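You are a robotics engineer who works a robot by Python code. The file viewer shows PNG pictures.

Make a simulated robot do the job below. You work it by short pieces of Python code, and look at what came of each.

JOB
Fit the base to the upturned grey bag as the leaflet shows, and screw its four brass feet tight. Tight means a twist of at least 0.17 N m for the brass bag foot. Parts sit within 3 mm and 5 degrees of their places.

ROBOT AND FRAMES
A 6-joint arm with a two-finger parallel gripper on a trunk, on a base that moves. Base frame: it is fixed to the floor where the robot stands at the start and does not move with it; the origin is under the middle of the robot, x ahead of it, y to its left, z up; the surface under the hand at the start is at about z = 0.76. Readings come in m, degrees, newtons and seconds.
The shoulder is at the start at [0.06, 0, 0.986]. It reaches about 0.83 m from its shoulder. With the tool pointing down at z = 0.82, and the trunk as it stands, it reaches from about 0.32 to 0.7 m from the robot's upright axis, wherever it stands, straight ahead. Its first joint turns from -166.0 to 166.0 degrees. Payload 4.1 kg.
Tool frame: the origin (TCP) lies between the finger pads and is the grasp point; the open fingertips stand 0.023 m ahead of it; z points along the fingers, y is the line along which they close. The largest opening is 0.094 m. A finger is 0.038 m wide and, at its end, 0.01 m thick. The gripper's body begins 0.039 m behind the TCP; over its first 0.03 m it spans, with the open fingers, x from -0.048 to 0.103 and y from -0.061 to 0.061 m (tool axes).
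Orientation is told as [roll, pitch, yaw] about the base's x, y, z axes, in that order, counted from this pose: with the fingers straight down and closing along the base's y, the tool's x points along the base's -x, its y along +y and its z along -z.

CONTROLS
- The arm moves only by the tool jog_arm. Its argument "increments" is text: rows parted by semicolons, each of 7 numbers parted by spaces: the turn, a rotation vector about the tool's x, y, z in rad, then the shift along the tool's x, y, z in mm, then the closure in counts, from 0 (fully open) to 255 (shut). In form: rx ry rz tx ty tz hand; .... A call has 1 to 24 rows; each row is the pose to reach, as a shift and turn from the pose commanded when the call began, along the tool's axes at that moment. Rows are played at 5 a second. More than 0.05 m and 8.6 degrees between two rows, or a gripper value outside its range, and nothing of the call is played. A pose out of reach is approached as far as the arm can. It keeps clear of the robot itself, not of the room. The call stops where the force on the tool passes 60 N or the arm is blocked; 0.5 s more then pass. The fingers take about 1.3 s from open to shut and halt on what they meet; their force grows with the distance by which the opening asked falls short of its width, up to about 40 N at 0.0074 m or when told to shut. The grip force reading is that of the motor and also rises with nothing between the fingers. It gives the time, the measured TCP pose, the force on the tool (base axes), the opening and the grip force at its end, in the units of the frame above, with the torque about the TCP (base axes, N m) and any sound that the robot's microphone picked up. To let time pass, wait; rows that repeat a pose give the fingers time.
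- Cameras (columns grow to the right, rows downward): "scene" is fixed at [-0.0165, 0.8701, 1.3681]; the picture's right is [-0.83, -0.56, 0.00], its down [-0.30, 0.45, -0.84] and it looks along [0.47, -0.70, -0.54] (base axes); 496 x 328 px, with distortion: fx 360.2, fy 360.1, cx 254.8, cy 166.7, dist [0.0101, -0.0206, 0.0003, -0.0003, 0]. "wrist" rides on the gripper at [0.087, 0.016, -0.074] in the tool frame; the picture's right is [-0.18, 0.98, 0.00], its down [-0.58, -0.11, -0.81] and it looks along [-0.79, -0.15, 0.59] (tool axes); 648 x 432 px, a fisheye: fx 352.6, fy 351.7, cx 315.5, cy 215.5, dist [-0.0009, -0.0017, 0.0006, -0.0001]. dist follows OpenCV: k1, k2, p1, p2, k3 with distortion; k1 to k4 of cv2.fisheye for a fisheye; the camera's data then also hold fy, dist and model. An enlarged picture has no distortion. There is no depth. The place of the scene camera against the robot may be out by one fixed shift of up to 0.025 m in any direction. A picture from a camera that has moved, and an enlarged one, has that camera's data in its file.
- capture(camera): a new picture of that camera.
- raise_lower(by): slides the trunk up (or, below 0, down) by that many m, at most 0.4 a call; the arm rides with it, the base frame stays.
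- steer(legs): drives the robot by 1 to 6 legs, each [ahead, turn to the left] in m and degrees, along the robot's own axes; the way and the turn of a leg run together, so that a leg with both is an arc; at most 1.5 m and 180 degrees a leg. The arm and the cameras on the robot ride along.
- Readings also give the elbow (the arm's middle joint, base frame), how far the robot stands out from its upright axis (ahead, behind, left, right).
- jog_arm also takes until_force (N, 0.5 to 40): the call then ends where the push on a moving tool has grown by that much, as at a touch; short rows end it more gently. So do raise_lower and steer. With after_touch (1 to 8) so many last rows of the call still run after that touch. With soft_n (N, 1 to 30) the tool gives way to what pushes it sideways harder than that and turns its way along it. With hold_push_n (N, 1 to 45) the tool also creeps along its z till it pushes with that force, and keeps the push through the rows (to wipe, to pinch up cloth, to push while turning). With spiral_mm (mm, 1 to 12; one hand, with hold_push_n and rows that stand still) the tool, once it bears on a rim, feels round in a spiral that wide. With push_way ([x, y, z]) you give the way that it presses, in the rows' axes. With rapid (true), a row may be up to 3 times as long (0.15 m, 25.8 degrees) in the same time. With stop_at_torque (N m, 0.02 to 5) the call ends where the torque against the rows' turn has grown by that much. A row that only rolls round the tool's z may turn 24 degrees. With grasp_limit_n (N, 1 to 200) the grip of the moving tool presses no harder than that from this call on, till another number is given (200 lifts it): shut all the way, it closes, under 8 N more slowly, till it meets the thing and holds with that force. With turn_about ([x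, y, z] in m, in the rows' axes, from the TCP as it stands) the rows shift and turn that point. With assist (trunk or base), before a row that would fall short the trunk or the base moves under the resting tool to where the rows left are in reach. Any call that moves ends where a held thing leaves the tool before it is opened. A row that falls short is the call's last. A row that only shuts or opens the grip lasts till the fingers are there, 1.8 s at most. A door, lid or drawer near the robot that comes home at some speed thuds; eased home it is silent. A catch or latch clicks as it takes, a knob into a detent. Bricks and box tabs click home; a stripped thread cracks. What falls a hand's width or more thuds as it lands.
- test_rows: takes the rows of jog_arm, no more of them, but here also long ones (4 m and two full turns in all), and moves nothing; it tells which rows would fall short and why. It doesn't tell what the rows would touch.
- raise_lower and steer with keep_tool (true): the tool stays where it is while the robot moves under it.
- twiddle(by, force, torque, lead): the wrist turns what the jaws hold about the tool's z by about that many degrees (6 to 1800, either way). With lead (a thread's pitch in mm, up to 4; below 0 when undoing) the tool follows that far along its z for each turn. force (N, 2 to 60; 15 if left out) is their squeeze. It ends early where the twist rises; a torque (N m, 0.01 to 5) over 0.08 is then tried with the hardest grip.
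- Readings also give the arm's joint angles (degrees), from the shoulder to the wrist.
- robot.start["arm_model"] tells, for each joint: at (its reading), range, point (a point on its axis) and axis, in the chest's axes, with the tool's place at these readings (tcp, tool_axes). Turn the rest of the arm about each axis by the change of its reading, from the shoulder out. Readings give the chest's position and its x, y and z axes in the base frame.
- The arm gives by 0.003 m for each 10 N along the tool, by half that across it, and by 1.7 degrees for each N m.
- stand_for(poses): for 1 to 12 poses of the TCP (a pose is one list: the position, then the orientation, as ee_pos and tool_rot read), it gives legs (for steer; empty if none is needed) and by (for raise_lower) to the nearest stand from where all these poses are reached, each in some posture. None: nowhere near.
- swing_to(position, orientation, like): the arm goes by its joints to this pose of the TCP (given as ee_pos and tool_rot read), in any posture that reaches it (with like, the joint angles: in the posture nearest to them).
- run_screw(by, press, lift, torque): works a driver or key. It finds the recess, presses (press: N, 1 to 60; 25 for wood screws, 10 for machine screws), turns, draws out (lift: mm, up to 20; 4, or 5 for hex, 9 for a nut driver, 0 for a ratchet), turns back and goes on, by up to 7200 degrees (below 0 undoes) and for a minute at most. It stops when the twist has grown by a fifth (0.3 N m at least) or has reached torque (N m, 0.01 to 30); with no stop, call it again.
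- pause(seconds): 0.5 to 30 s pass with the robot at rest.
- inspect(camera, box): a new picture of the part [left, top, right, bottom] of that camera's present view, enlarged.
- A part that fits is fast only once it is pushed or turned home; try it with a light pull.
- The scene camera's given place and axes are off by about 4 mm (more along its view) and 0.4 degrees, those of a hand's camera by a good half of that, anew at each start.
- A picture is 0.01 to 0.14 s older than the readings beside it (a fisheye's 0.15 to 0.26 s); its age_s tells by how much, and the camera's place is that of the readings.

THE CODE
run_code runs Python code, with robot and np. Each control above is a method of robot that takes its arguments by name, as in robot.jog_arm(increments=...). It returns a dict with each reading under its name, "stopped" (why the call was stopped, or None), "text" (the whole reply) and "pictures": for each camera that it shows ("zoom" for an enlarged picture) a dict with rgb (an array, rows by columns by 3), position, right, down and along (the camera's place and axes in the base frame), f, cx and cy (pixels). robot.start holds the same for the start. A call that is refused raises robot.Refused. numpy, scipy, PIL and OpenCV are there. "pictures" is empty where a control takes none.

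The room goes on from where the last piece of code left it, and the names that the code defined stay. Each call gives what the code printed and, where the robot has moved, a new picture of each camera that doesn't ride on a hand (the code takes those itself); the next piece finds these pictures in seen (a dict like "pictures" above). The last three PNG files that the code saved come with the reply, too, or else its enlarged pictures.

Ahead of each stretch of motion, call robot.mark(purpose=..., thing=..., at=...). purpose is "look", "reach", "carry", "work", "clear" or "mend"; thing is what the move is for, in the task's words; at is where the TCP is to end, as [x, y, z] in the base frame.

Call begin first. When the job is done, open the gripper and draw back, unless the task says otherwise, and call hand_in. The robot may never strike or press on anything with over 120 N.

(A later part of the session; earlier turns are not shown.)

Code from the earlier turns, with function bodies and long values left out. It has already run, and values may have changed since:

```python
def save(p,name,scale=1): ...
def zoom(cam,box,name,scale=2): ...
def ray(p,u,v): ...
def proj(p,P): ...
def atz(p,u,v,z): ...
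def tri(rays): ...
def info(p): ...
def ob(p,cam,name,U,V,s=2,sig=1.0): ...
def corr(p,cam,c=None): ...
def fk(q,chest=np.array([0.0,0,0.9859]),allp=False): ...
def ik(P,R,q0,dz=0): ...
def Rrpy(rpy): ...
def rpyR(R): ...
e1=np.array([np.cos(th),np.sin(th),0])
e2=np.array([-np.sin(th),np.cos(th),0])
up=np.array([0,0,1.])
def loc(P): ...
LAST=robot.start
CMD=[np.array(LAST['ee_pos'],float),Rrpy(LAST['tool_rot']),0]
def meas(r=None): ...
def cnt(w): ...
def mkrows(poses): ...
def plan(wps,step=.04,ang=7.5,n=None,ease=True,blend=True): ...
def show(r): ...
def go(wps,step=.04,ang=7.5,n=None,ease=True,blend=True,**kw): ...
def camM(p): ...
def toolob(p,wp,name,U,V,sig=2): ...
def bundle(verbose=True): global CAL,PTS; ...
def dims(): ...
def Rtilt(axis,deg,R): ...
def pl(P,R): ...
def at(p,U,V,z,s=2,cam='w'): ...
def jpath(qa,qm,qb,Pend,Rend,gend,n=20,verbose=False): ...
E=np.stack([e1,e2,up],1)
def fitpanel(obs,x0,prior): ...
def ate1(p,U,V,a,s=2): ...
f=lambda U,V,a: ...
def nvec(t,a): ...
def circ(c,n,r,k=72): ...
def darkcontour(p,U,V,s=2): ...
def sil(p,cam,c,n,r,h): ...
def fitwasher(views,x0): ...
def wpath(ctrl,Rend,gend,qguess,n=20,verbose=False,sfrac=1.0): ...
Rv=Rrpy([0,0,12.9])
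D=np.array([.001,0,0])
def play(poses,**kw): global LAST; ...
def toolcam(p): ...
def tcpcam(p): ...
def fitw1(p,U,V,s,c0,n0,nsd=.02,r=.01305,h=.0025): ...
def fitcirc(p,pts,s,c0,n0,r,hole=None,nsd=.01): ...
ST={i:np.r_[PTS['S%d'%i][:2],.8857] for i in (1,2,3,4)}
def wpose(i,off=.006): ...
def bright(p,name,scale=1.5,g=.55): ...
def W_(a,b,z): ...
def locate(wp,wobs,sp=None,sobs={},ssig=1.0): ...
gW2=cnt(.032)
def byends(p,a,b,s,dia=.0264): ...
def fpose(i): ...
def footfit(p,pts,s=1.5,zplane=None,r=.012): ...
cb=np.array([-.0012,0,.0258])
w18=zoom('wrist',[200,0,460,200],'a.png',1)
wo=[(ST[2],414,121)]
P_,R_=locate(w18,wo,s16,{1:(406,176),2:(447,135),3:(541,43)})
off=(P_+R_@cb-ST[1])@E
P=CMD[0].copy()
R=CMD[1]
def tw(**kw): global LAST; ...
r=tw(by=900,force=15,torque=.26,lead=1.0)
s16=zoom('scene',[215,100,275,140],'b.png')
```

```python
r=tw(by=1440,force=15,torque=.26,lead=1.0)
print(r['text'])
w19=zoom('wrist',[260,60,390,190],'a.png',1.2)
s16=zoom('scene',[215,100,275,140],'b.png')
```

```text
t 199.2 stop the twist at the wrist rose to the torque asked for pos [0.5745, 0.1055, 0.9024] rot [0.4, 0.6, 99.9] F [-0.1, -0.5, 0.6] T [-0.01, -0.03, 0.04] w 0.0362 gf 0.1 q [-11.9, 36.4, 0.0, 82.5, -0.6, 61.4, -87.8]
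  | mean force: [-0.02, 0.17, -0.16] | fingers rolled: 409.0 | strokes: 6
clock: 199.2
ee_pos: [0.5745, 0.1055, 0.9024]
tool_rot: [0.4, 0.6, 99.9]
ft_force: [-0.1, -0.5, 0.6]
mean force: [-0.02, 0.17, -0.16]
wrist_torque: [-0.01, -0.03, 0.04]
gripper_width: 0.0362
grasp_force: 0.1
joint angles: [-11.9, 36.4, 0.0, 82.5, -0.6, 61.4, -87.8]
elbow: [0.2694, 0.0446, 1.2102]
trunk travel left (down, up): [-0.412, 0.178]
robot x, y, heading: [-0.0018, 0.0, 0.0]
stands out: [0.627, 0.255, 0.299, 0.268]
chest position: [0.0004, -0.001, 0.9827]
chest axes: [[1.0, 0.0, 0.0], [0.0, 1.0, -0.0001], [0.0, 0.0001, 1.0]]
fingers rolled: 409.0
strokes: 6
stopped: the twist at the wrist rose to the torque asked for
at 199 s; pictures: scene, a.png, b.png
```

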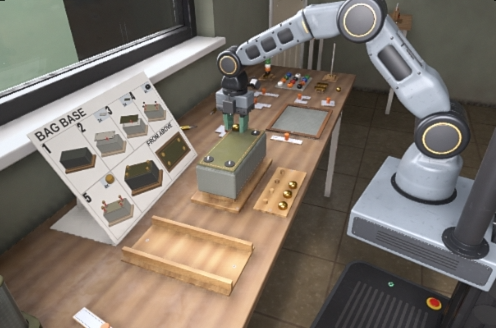

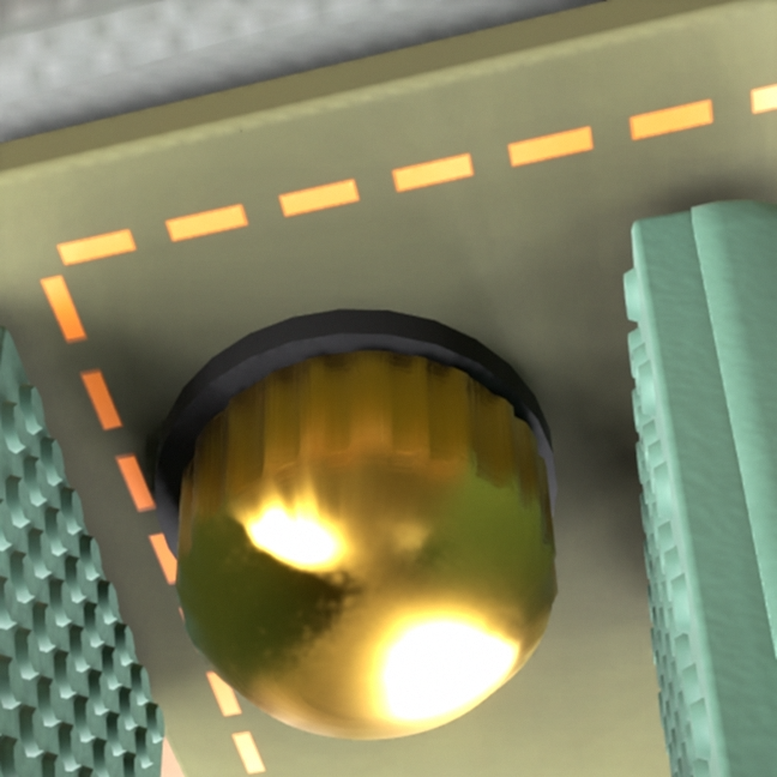

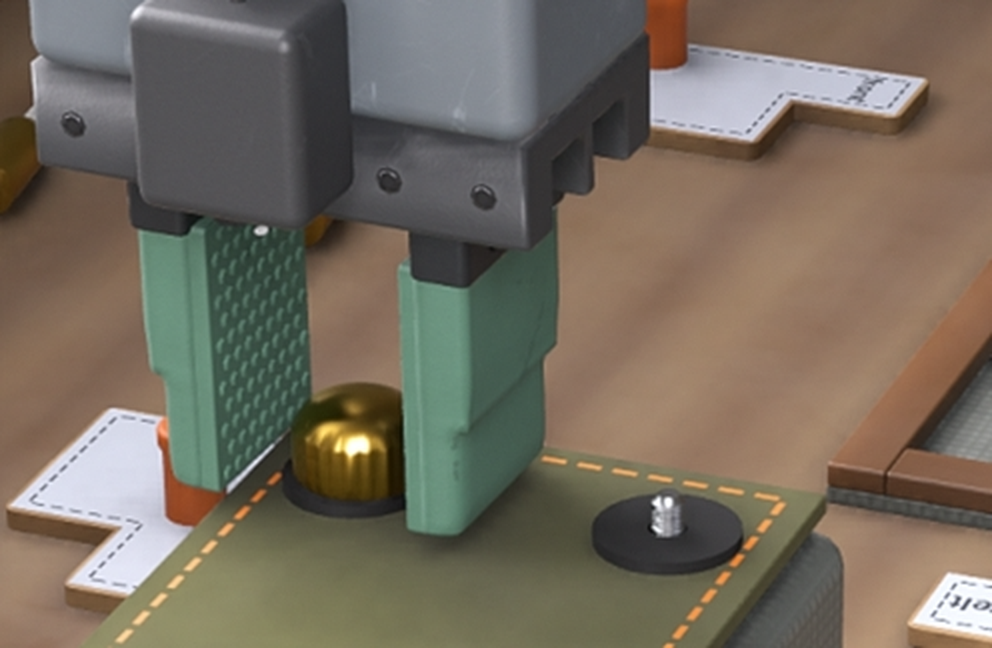

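```python
def settle():
    global LAST
    LAST=robot.pause(seconds=.5);print('settled',LAST['ee_pos'],LAST['tool_rot'],LAST.get('mean force'))
def tofoot(i,via=None):
    Pa=fpose(i)-e1*.001;P=CMD[0].copy()
    robot.mark(purpose='clear',thing='brass foot',at=list(map(float,P+up*.022)))
    go([(P+up*.022,None,None)],n=3,ease=False)
    robot.mark(purpose='reach',thing='brass foot',at=list(map(float,Pa)))
    go([(np.r_[(Pa+e1*.012)[:2],.928],Rv,gW2),(Pa+up*.05,Rv,gW2),(Pa+up*.014,Rv,gW2)],step=.03)
    settle()
    return zoom('wrist',[260,50,390,180],'a.png',1.5)
w16=tofoot(3)
s16=zoom('scene',[215,110,275,150],'b.png')
```

```text
t 200.1 stop None pos [0.5748, 0.1072, 0.926] rot [0.4, 0.6, 99.9] F [-0.6, 0.6, 0.1] T [-0.02, -0.02, 0.0] w 0.0362 gf 0.0 q [-11.9, 34.7, 0.0, 81.3, -0.6, 64.3, -87.8]
  | joints allow a turn about the tool's z of: [260.0, -80.0]
  meas-cmd mm [0.3 1.7 1.6] deg [0. 0. 0.]
t 204.0 stop None pos [0.3576, 0.1775, 0.8072] rot [0.2, 0.0, 13.1] F [0.3, -0.1, -0.3] T [0.03, -0.02, -0.03] w 0.0329 gf 0.1 q [-30.7, 21.4, 0.0, 128.9, 0.5, 29.7, 17.0]
  | joints allow a turn about the tool's z of: [150.0, -190.0]
  meas-cmd mm [-0.3  2.3 -0.3] deg [0.19 0.04 0.2 ]
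settled [0.3578, 0.1775, 0.8075] [0.2, 0.0, 13.1] [-0.26, 0.15, 0.33]
at 205 s; pictures: scene, a.png, b.png
```

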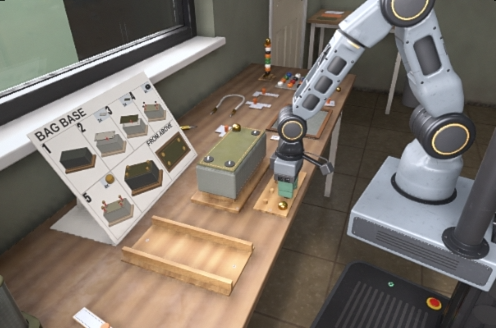

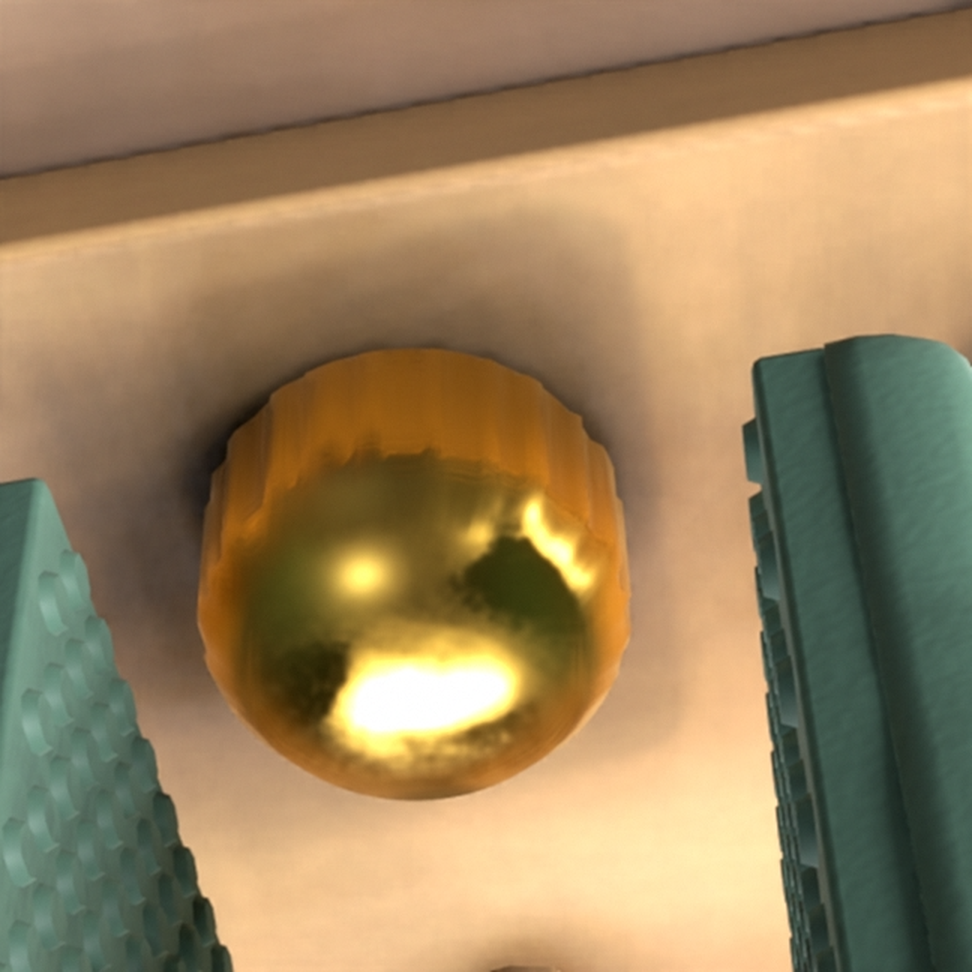

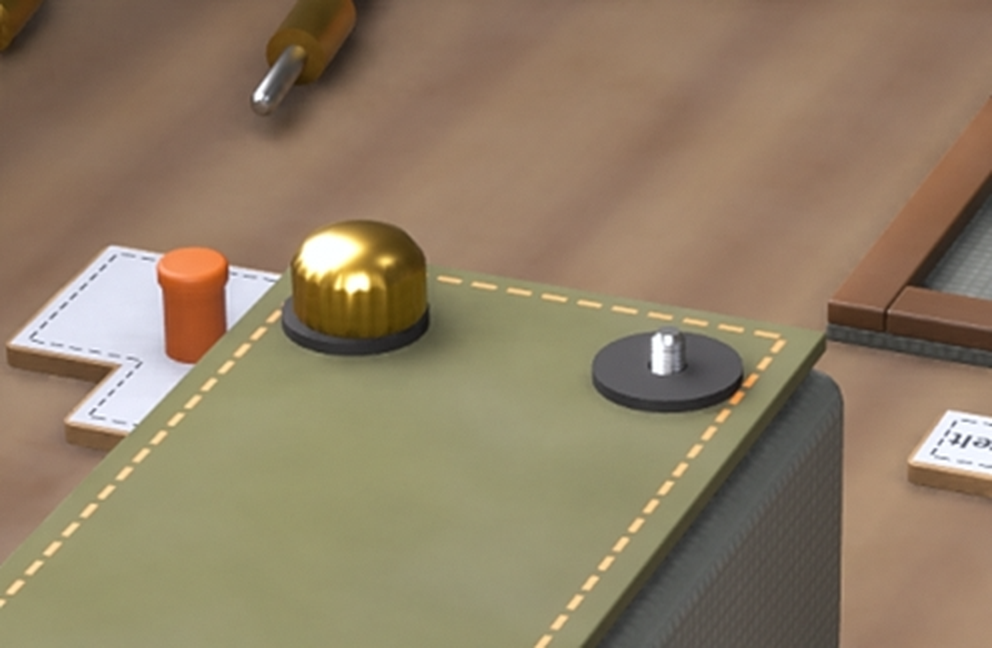

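```python
def grabfoot(pts):
    a,b=footfit(w16,pts,zplane=.768);print(a,b);c=.4*a+.6*b
    assert np.abs(c[:2]).max()<.006 and abs(c[2]-.0395)<.004
    T=CMD[0]+CMD[1]@(c-[0,0,.0255])
    go([(T,None,None)],n=4)
    play([(T,CMD[1],255)],grasp_limit_n=20)
    w=zoom('wrist',[260,70,390,200],'a.png',1.5);bright(w,'a.png',1.5,.8);return w
w17=grabfoot([(410,347),(355,355),(305,375),(272,395),(232,437),(212,478),(203,520),(480,356),(535,380),(580,415),(608,455),(620,500)])
```

```text
rms 0.5120223082654206
[ 0.0007 -0.0022  0.0379] [-0.0002 -0.0023  0.0391]
t 205.9 stop None pos [0.358, 0.1725, 0.7935] rot [0.2, 0.0, 13.1] F [-0.1, -0.2, -0.7] T [0.0, 0.02, 0.04] w 0.0329 gf 0.0 q [-30.0, 23.3, 0.0, 129.2, 0.5, 27.5, 16.3]
  | joints allow a turn about the tool's z of: [150.0, -190.0]
  meas-cmd mm [-0.2 -0.4 -0.9] deg [0.19 0.04 0.2 ]
t 206.9 stop None pos [0.3581, 0.1727, 0.7935] rot [0.2, 0.0, 13.1] F [0.9, 0.2, 0.5] T [0.02, 0.0, -0.01] w 0.0231 gf 19.0 q [-30.0, 23.3, 0.0, 129.1, 0.4, 27.5, 16.4]
  | mean force: [-0.29, -0.04, 0.4] | joints allow a turn about the tool's z of: [150.0, -190.0]
  meas-cmd mm [-0.1 -0.2 -0.9] deg [0.19 0.04 0.2 ]
at 207 s; pictures: scene, a.png
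```

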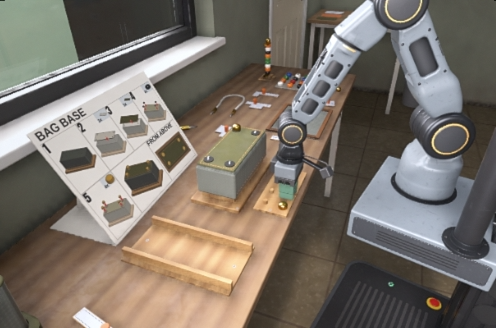

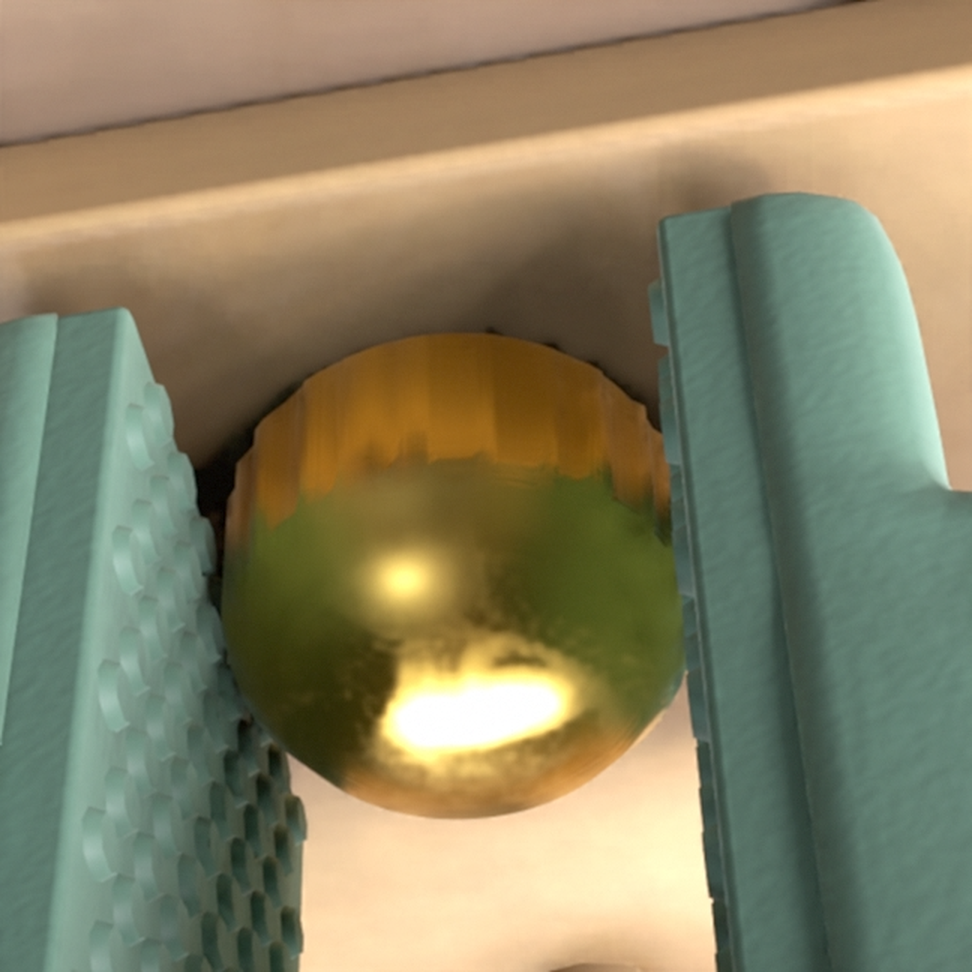

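```python
def carryfoot(k):
    P=CMD[0].copy();T=ST[k]+up*.004-Rv@cb-D*1.5-e2*.001
    robot.mark(purpose='carry',thing='brass foot',at=list(map(float,T-up*.005)))
    d=T-P;d[2]=0;fr=.05/(d@e1)
    go([(P+up*.035,None,255),(np.r_[(P+d*fr)[:2],.925],Rv,255),(T+up*.016-d/np.linalg.norm(d)*.012,Rv,255),(T,Rv,255)],step=.028)
    settle()
a,b=footfit(w17,[(450,332),(400,339),(345,358),(300,386),(255,428),(237,470),(500,336),(553,349),(600,370),(645,407)],zplane=.768);print(a,b)
cb=np.array([.0005,0,.0257])
carryfoot(3)
w18=zoom('wrist',[200,0,460,200],'a.png',2);bright(w18,'a.png',2,.8)
s16=zoom('scene',[185,128,245,168],'b.png')
```

```text
rms 0.556146360429508
[0.0001 0.     0.0262] [-0.0006 -0.0001  0.0269]
t 209.9 stop None pos [0.5343, 0.283, 0.9144] rot [0.2, 0.0, 13.1] F [-0.4, -0.5, -0.5] T [-0.01, -0.03, 0.01] w 0.023 gf 18.3 q [-30.7, 40.3, 0.0, 73.7, 0.2, 65.9, 17.3]
  | joints allow a turn about the tool's z of: [150.0, -190.0]
  meas-cmd mm [-1.2  2.2 -1. ] deg [0.19 0.04 0.2 ]
settled [0.5345, 0.2828, 0.9143] [0.2, 0.0, 13.1] [0.27, 0.11, -0.21]
at 210 s; pictures: scene, a.png, b.png
```

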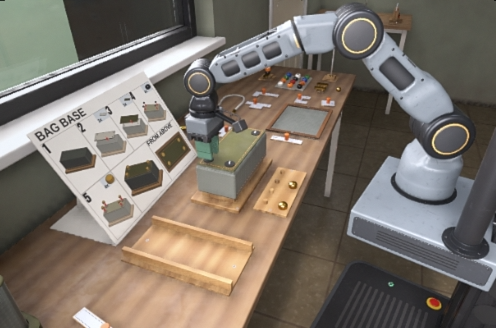

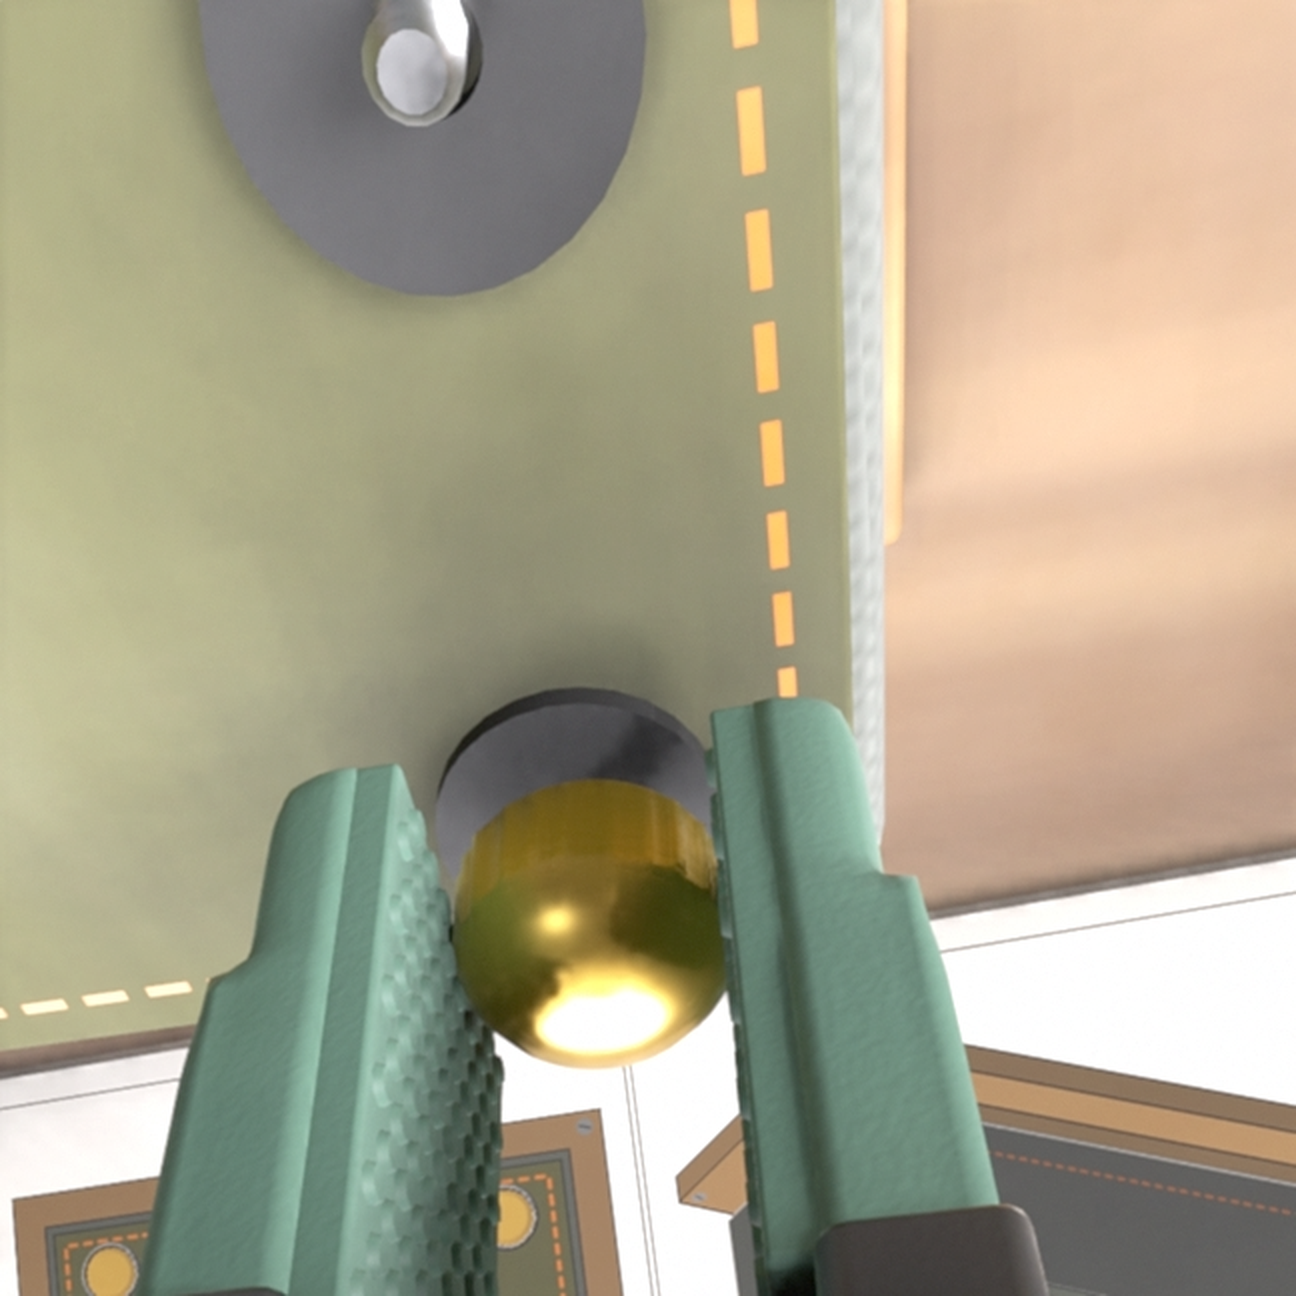

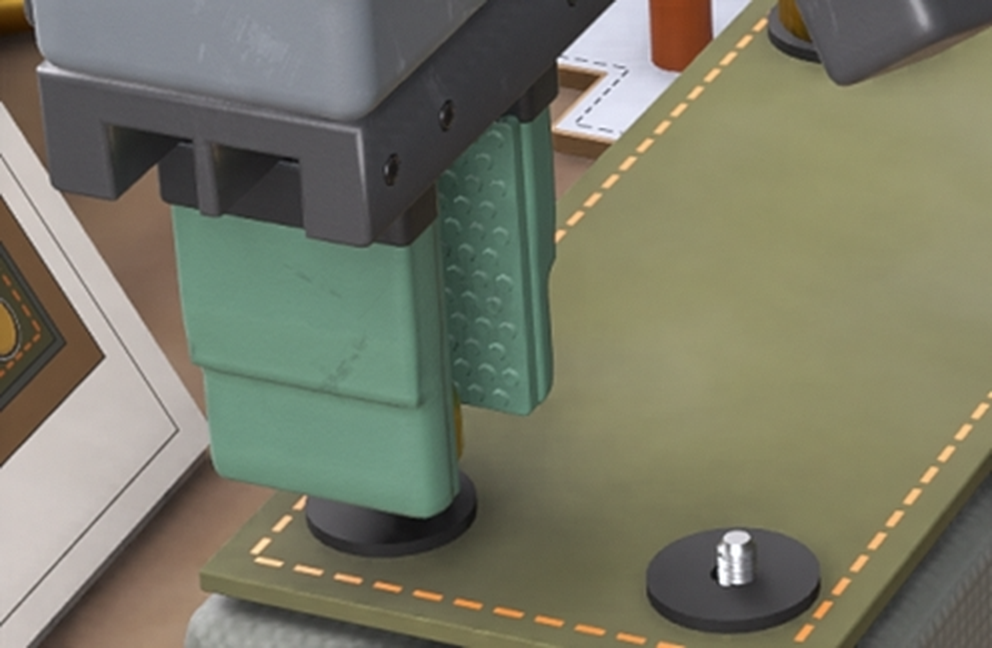

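```python
cb=np.array([0,0,.0263])
def seat(off):
    assert np.abs(off[:2]).max()<.005
    P=CMD[0]-E[:,:2]@off[:2];R=CMD[1];g=off[2]
    return play([(P-up*d,R,255) for d in (g*.15,g*.5,g*.9,g+.001,g+.002,g+.003,g+.004,g+.005)],until_force=5)
P_,R_=locate(w18,[(ST[4],412,72)],s16,{1:(391,169),2:(446,115)});off=(P_+R_@cb-ST[3])@E;print(off*1000)
r=seat(off)
w18=zoom('wrist',[200,0,460,200],'a.png',1)
s16=zoom('scene',[185,128,245,168],'b.png')
```

```text
res [-0.2 -0.2  0.2  0.   0.7  0.1  0.2  0.4  0.4 -0.2  0.4 -0.1] d [0.8 1.  1.2] [-0.03  0.04 -0.01]
[-0.5736  0.5829  3.8261]
t 212.1 stop stopped in row 6: the force on the tool changed by as much as was asked; the commanded pose now lies on the row's line, as far along as the tool got pos [0.5373, 0.2812, 0.9123] rot [0.2, 0.0, 13.1] F [0.4, -0.7, 1.2] T [0.01, 0.05, 0.0] w 0.023 gf 18.8 q [-30.4, 40.7, 0.0, 73.5, 0.2, 65.8, 17.1]
  | joints allow a turn about the tool's z of: [150.0, -190.0]
  meas-cmd mm [0. 0. 0.] deg [0. 0. 0.]
at 212 s; pictures: scene, a.png, b.png
```

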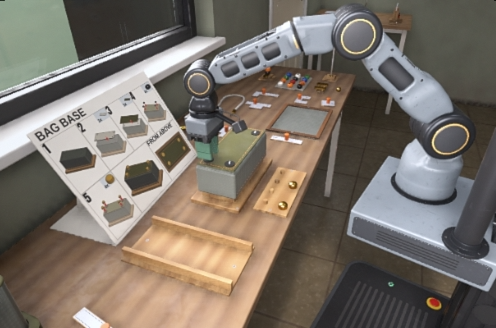

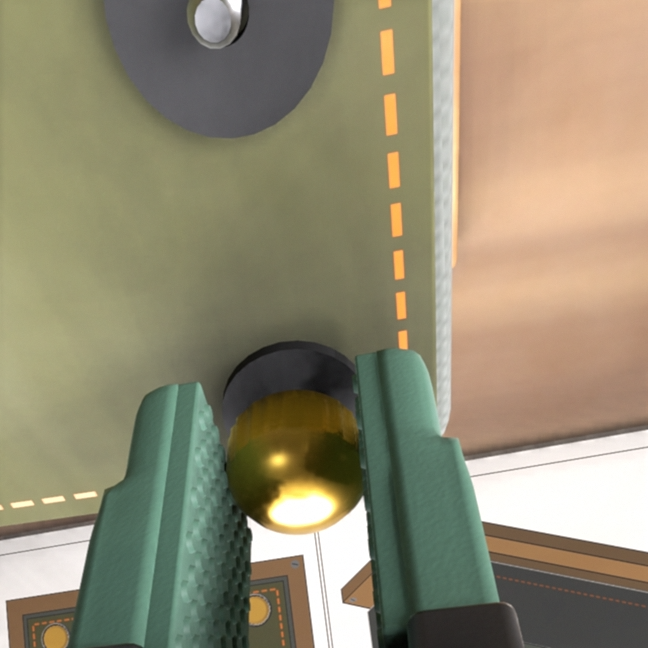

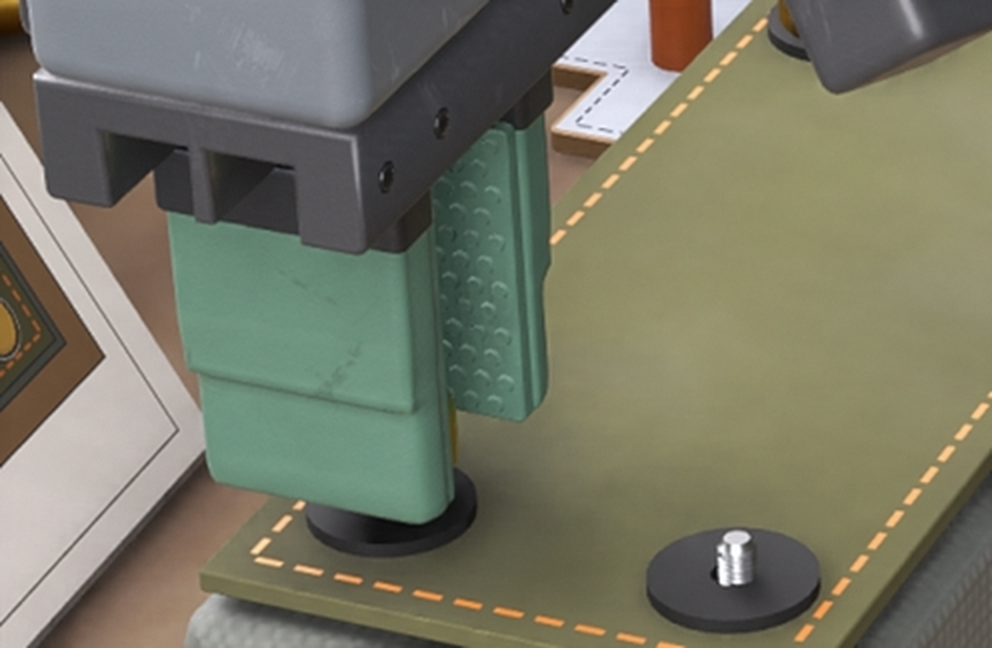

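```python
P_,R_=locate(w18,[(ST[4],423,40)],s16,{1:(386,176),2:(441,122),3:(567,0)});off=(P_+R_@cb-ST[3])@E;print(off*1000)
```

```text
res [-0.3 -0.4  0.   0.3  0.3  0.4  1.4 -0.5  0.2 -0.1  0.1 -0.3  0.7  0.3] d [ 0.4 -0.3  0.2] [-0.03  0.07  0.03]
[ 1.296  -0.5224  1.6894]
at 212 s; pictures: none, as the robot has not moved
```

```python
def nudge(off):
    P=CMD[0]-E[:,:2]@off[:2];R=CMD[1]
    return play([(P-up*d,R,255) for d in (-.0003,0,.001,.002,.003,.004,.005)],until_force=5)
r=nudge(off)
w18=zoom('wrist',[200,0,460,200],'a.png',1)
s16=zoom('scene',[185,128,245,168],'b.png')
```

```text
t 214.4 stop stopped in row 7: the force on the tool changed by as much as was asked; the commanded pose now lies on the row's line, as far along as the tool got pos [0.5346, 0.2812, 0.9109] rot [0.2, 0.0, 13.1] F [-0.1, 0.7, 0.1] T [0.0, 0.0, 0.0] w 0.023 gf 18.4 q [-30.6, 40.5, 0.0, 74.1, 0.2, 65.3, 17.2]
  | joints allow a turn about the tool's z of: [150.0, -190.0]
  meas-cmd mm [0. 0. 0.] deg [0. 0. 0.]
at 214 s; pictures: scene, a.png, b.png
```

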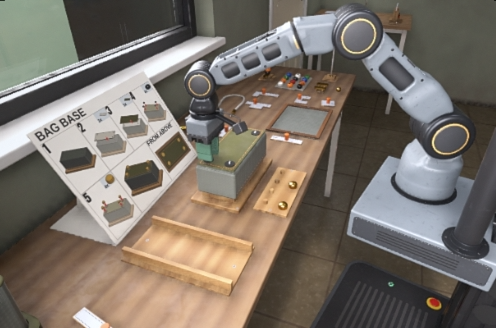

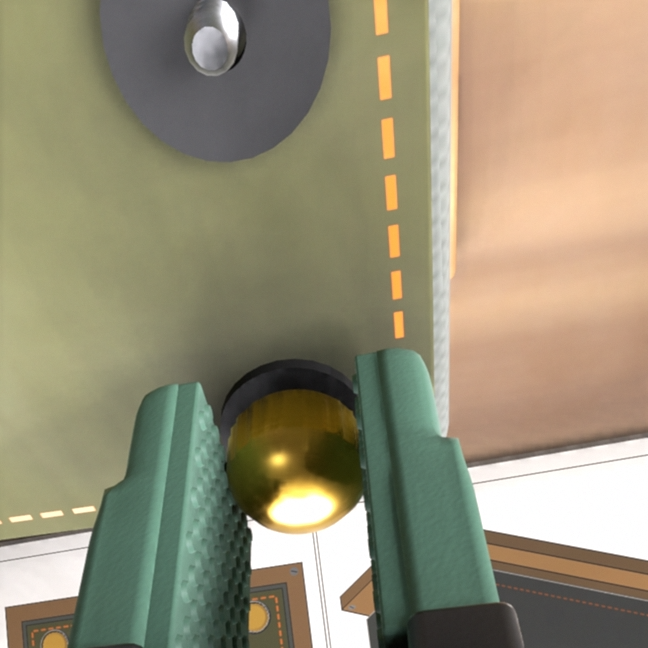

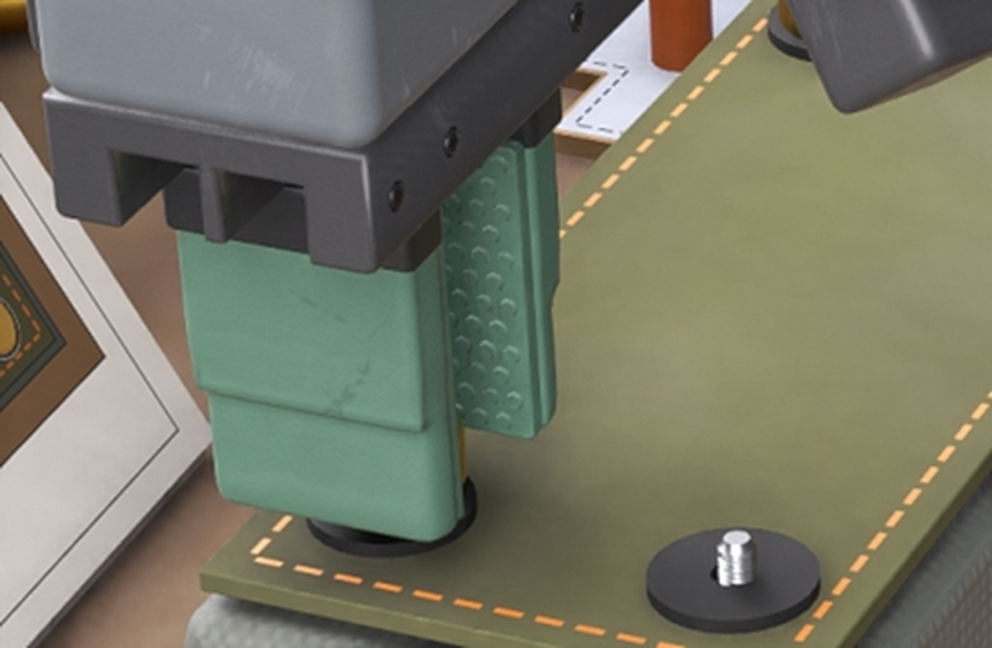

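```python
P_,R_=locate(w18,[(ST[4],420,95)],s16,{1:(395,196),2:(450,141),3:(576,16)});off=(P_+R_@cb-ST[3])@E;print(off*1000)
def screw():
    robot.mark(purpose='work',thing='brass foot',at=list(map(float,CMD[0]-up*.007)))
    P=CMD[0].copy();R=CMD[1];A=min(160,160-LAST['joint angles'][6])
    play([(P,Rtilt(up,-a*A/160,R),255) for a in (10,30,53,76,99,122,145,160)],hold_push_n=4,grasp_limit_n=200)
    return tw(by=1800,force=15,torque=.26,lead=1.0)
if np.abs(off[:2]).max()<.001 and off[2]<0:
    r=screw()
    w19=zoom('wrist',[260,60,390,190],'a.png',1.2)
    s16=zoom('scene',[185,135,245,175],'b.png')
```

```text
res [-0.5 -0.6  0.5 -0.1  0.6  0.3  1.4  0.2  0.3  0.3  0.2 -0.7  0.9  0.2] d [0.9 0.6 0.6] [-0.08  0.1   0.02]
[-0.4708  0.0581 -0.6489]
t 216.4 stop None pos [0.5363, 0.2814, 0.9108] rot [0.2, 0.3, -129.6] F [0.3, 3.8, 1.5] T [-0.05, -0.02, 0.04] w 0.0228 gf 38.7 q [-30.7, 40.6, 0.0, 74.1, -0.1, 65.0, 160.3]
  | joints allow a turn about the tool's z of: [10.0, -330.0]
  meas-cmd mm [0. 0. 0.] deg [0. 0. 0.]
t 273.3 stop None pos [0.5345, 0.2814, 0.9066] rot [-0.5, -0.5, -120.8] F [0.3, 0.4, 0.4] T [0.01, 0.0, 0.03] w 0.036 gf 0.1 q [-30.6, 41.4, 0.0, 73.4, 0.1, 65.9, 151.3]
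  | mean force: [-0.5, -0.08, -1.29] | fingers rolled: 1250.0 | strokes: 8
at 273 s; pictures: scene, a.png, b.png
```

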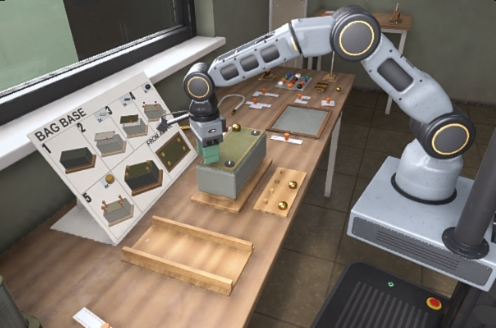

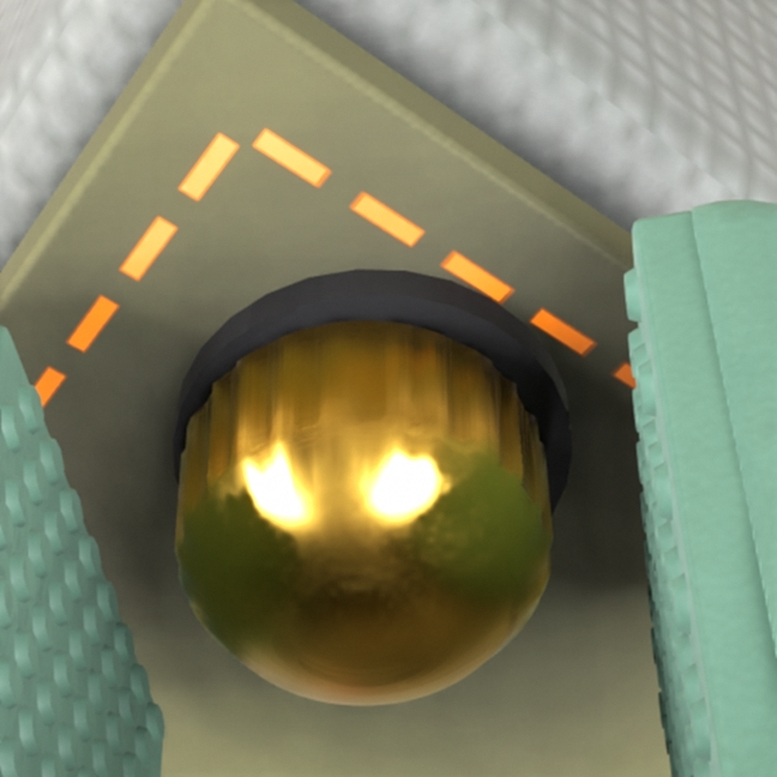

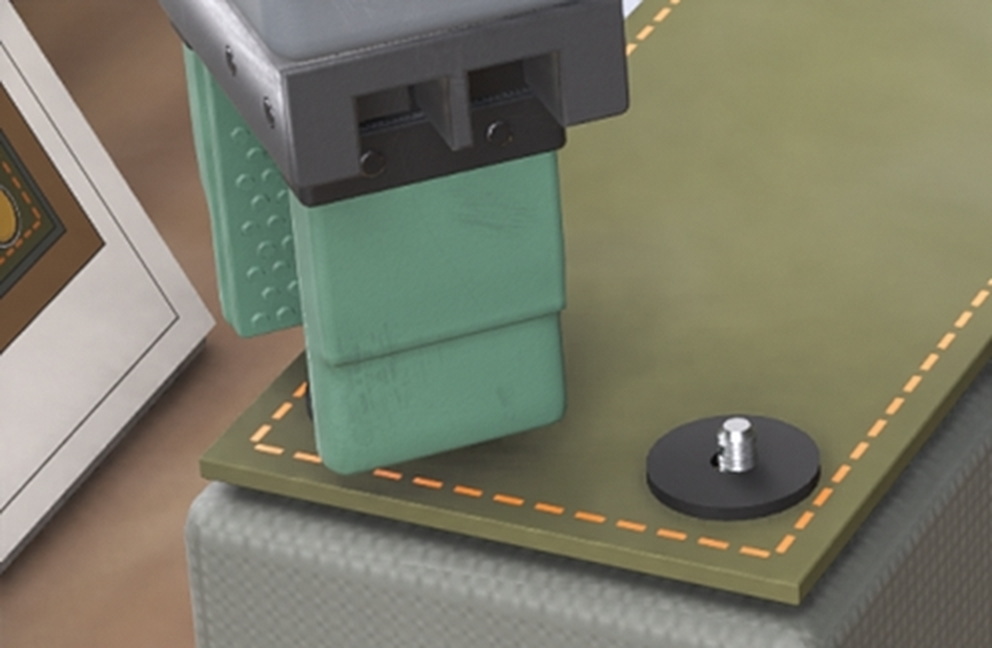

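```python
r=tw(by=900,force=15,torque=.26,lead=1.0)
w19=zoom('wrist',[260,60,390,190],'a.png',1.2)
s16=zoom('scene',[185,135,245,175],'b.png')
```

```text
t 291.8 stop the twist at the wrist rose to the torque asked for pos [0.5356, 0.282, 0.9067] rot [-0.4, 0.1, -16.6] F [0.0, -0.9, 0.1] T [-0.02, 0.02, -0.01] w 0.0371 gf 0.0 q [-30.7, 41.3, 0.0, 73.8, -0.2, 65.2, 47.4]
  | mean force: [-0.04, -0.31, 0.38] | fingers rolled: 81.0 | strokes: 3
at 292 s; pictures: scene, a.png, b.png
```

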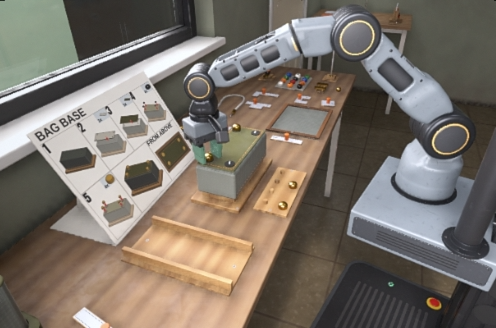

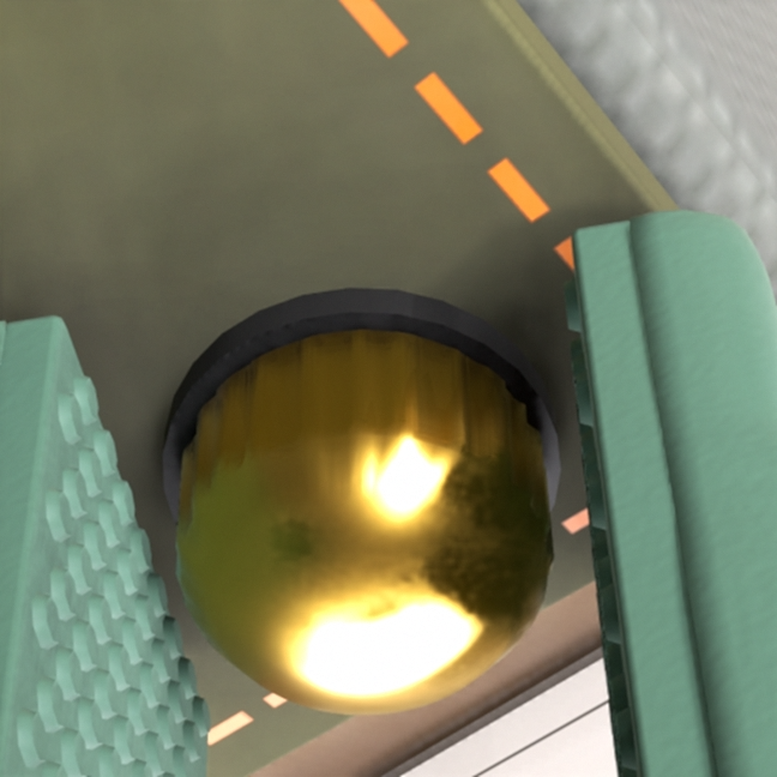

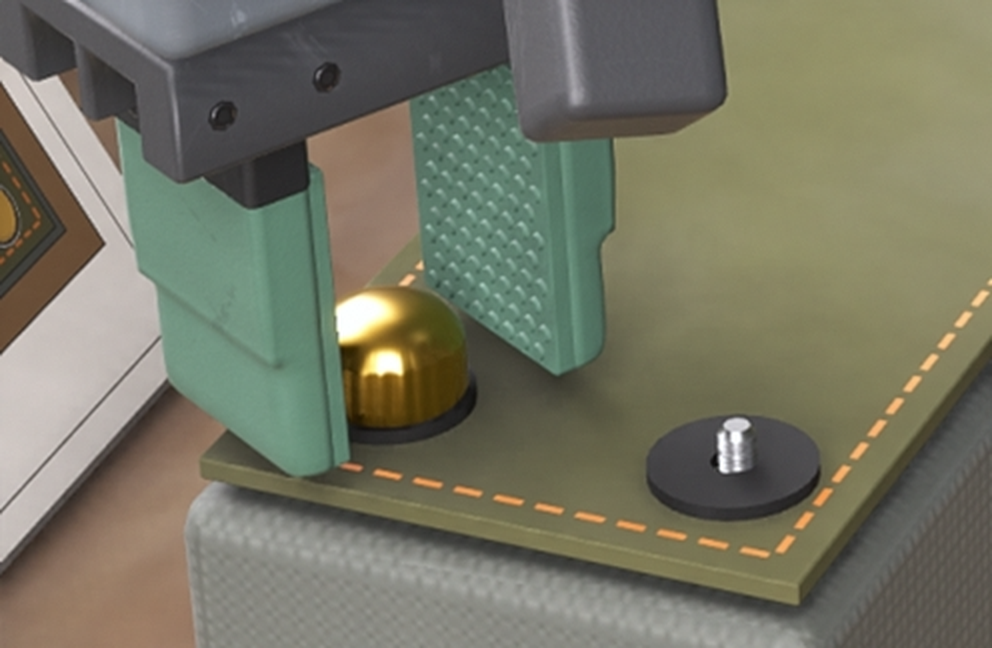

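```python
w16=tofoot(4)
s16=zoom('scene',[190,135,250,175],'b.png')
```

```text
t 292.8 stop None pos [0.5356, 0.2826, 0.9276] rot [-0.3, 0.1, -16.5] F [-0.6, -0.3, 0.5] T [0.03, 0.0, 0.06] w 0.0371 gf 0.1 q [-30.7, 39.9, 0.0, 72.2, -0.2, 68.2, 47.3]
  | joints allow a turn about the tool's z of: [120.0, -220.0]
  meas-cmd mm [ 0.   0.6 -1.1] deg [ 0.1  -0.03  0.1 ]
t 295.6 stop None pos [0.3431, 0.2232, 0.8054] rot [0.0, 0.2, 13.3] F [0.8, -0.3, -0.3] T [0.03, -0.01, 0.03] w 0.0333 gf 0.0 q [-38.3, 23.5, 0.0, 125.6, -0.1, 31.1, 25.1]
  | joints allow a turn about the tool's z of: [140.0, -190.0]
  meas-cmd mm [-0.8 -1.2 -2.1] deg [-0.05  0.19  0.4 ]
settled [0.3431, 0.2232, 0.8059] [0.0, 0.1, 13.3] [-0.18, -0.02, 0.17]
at 296 s; pictures: scene, a.png, b.png
```

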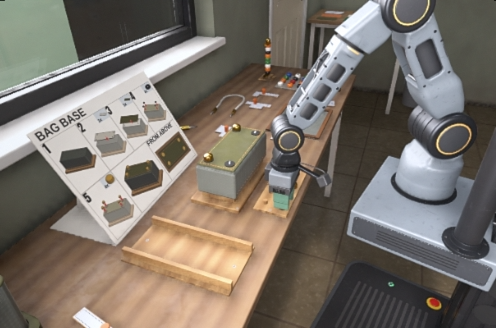

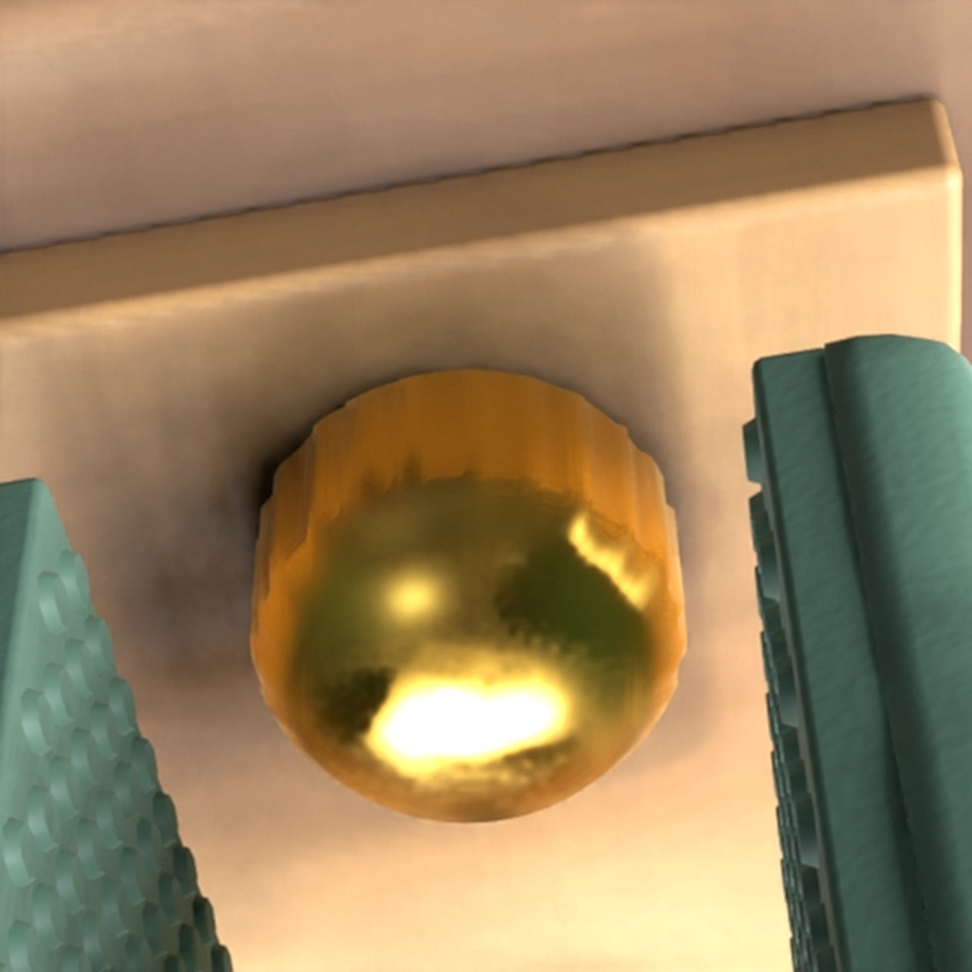

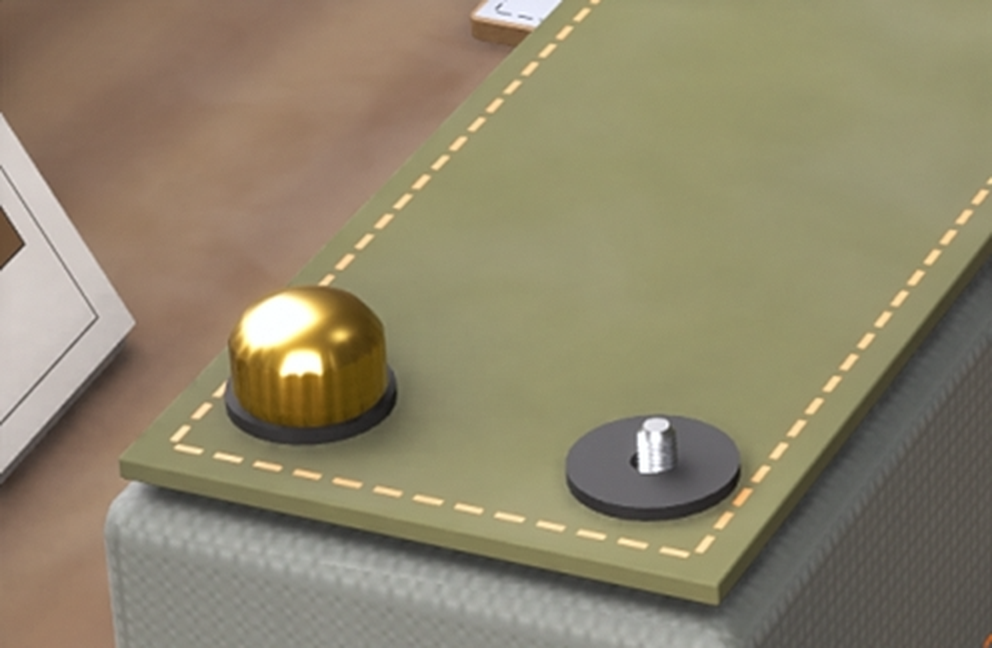

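```python
GC4=at(s16,719,588,.8757,cam='s');WA4=at(s16,653.5,462,.8782,cam='s');print(loc(GC4),loc(WA4),loc(at(s16,656,424,.8857,cam='s')))
w17=grabfoot([(470,368),(405,377),(350,400),(315,425),(278,466),(261,510),(530,376),(580,395),(625,427),(656,462),(675,510)])
```

```text
[-0.0507  0.1142  0.8757] [-0.0287  0.0889  0.8782] [-0.0297  0.0895  0.8857]
rms 0.41535992727575394
[0.0001 0.0008 0.0361] [-0.0014  0.0005  0.0381]
t 297.2 stop None pos [0.3452, 0.2238, 0.7944] rot [0.0, 0.1, 13.3] F [0.6, 0.5, 0.3] T [-0.01, 0.0, -0.04] w 0.0333 gf 0.1 q [-38.2, 25.6, 0.0, 125.3, -0.1, 29.3, 25.0]
  | joints allow a turn about the tool's z of: [140.0, -190.0]
  meas-cmd mm [ 0.7 -1.4 -1.3] deg [-0.02  0.1   0.4 ]
t 298.4 stop None pos [0.3452, 0.224, 0.7943] rot [-0.1, 0.1, 13.3] F [0.2, 0.1, 0.9] T [-0.01, 0.0, -0.01] w 0.0234 gf 17.8 q [-38.3, 25.6, 0.0, 125.3, -0.2, 29.3, 25.1]
  | mean force: [-0.03, -0.13, 0.26] | joints allow a turn about the tool's z of: [140.0, -190.0]
  meas-cmd mm [ 0.7 -1.2 -1.4] deg [-0.12  0.07  0.4 ]
at 298 s; pictures: scene, a.png
```

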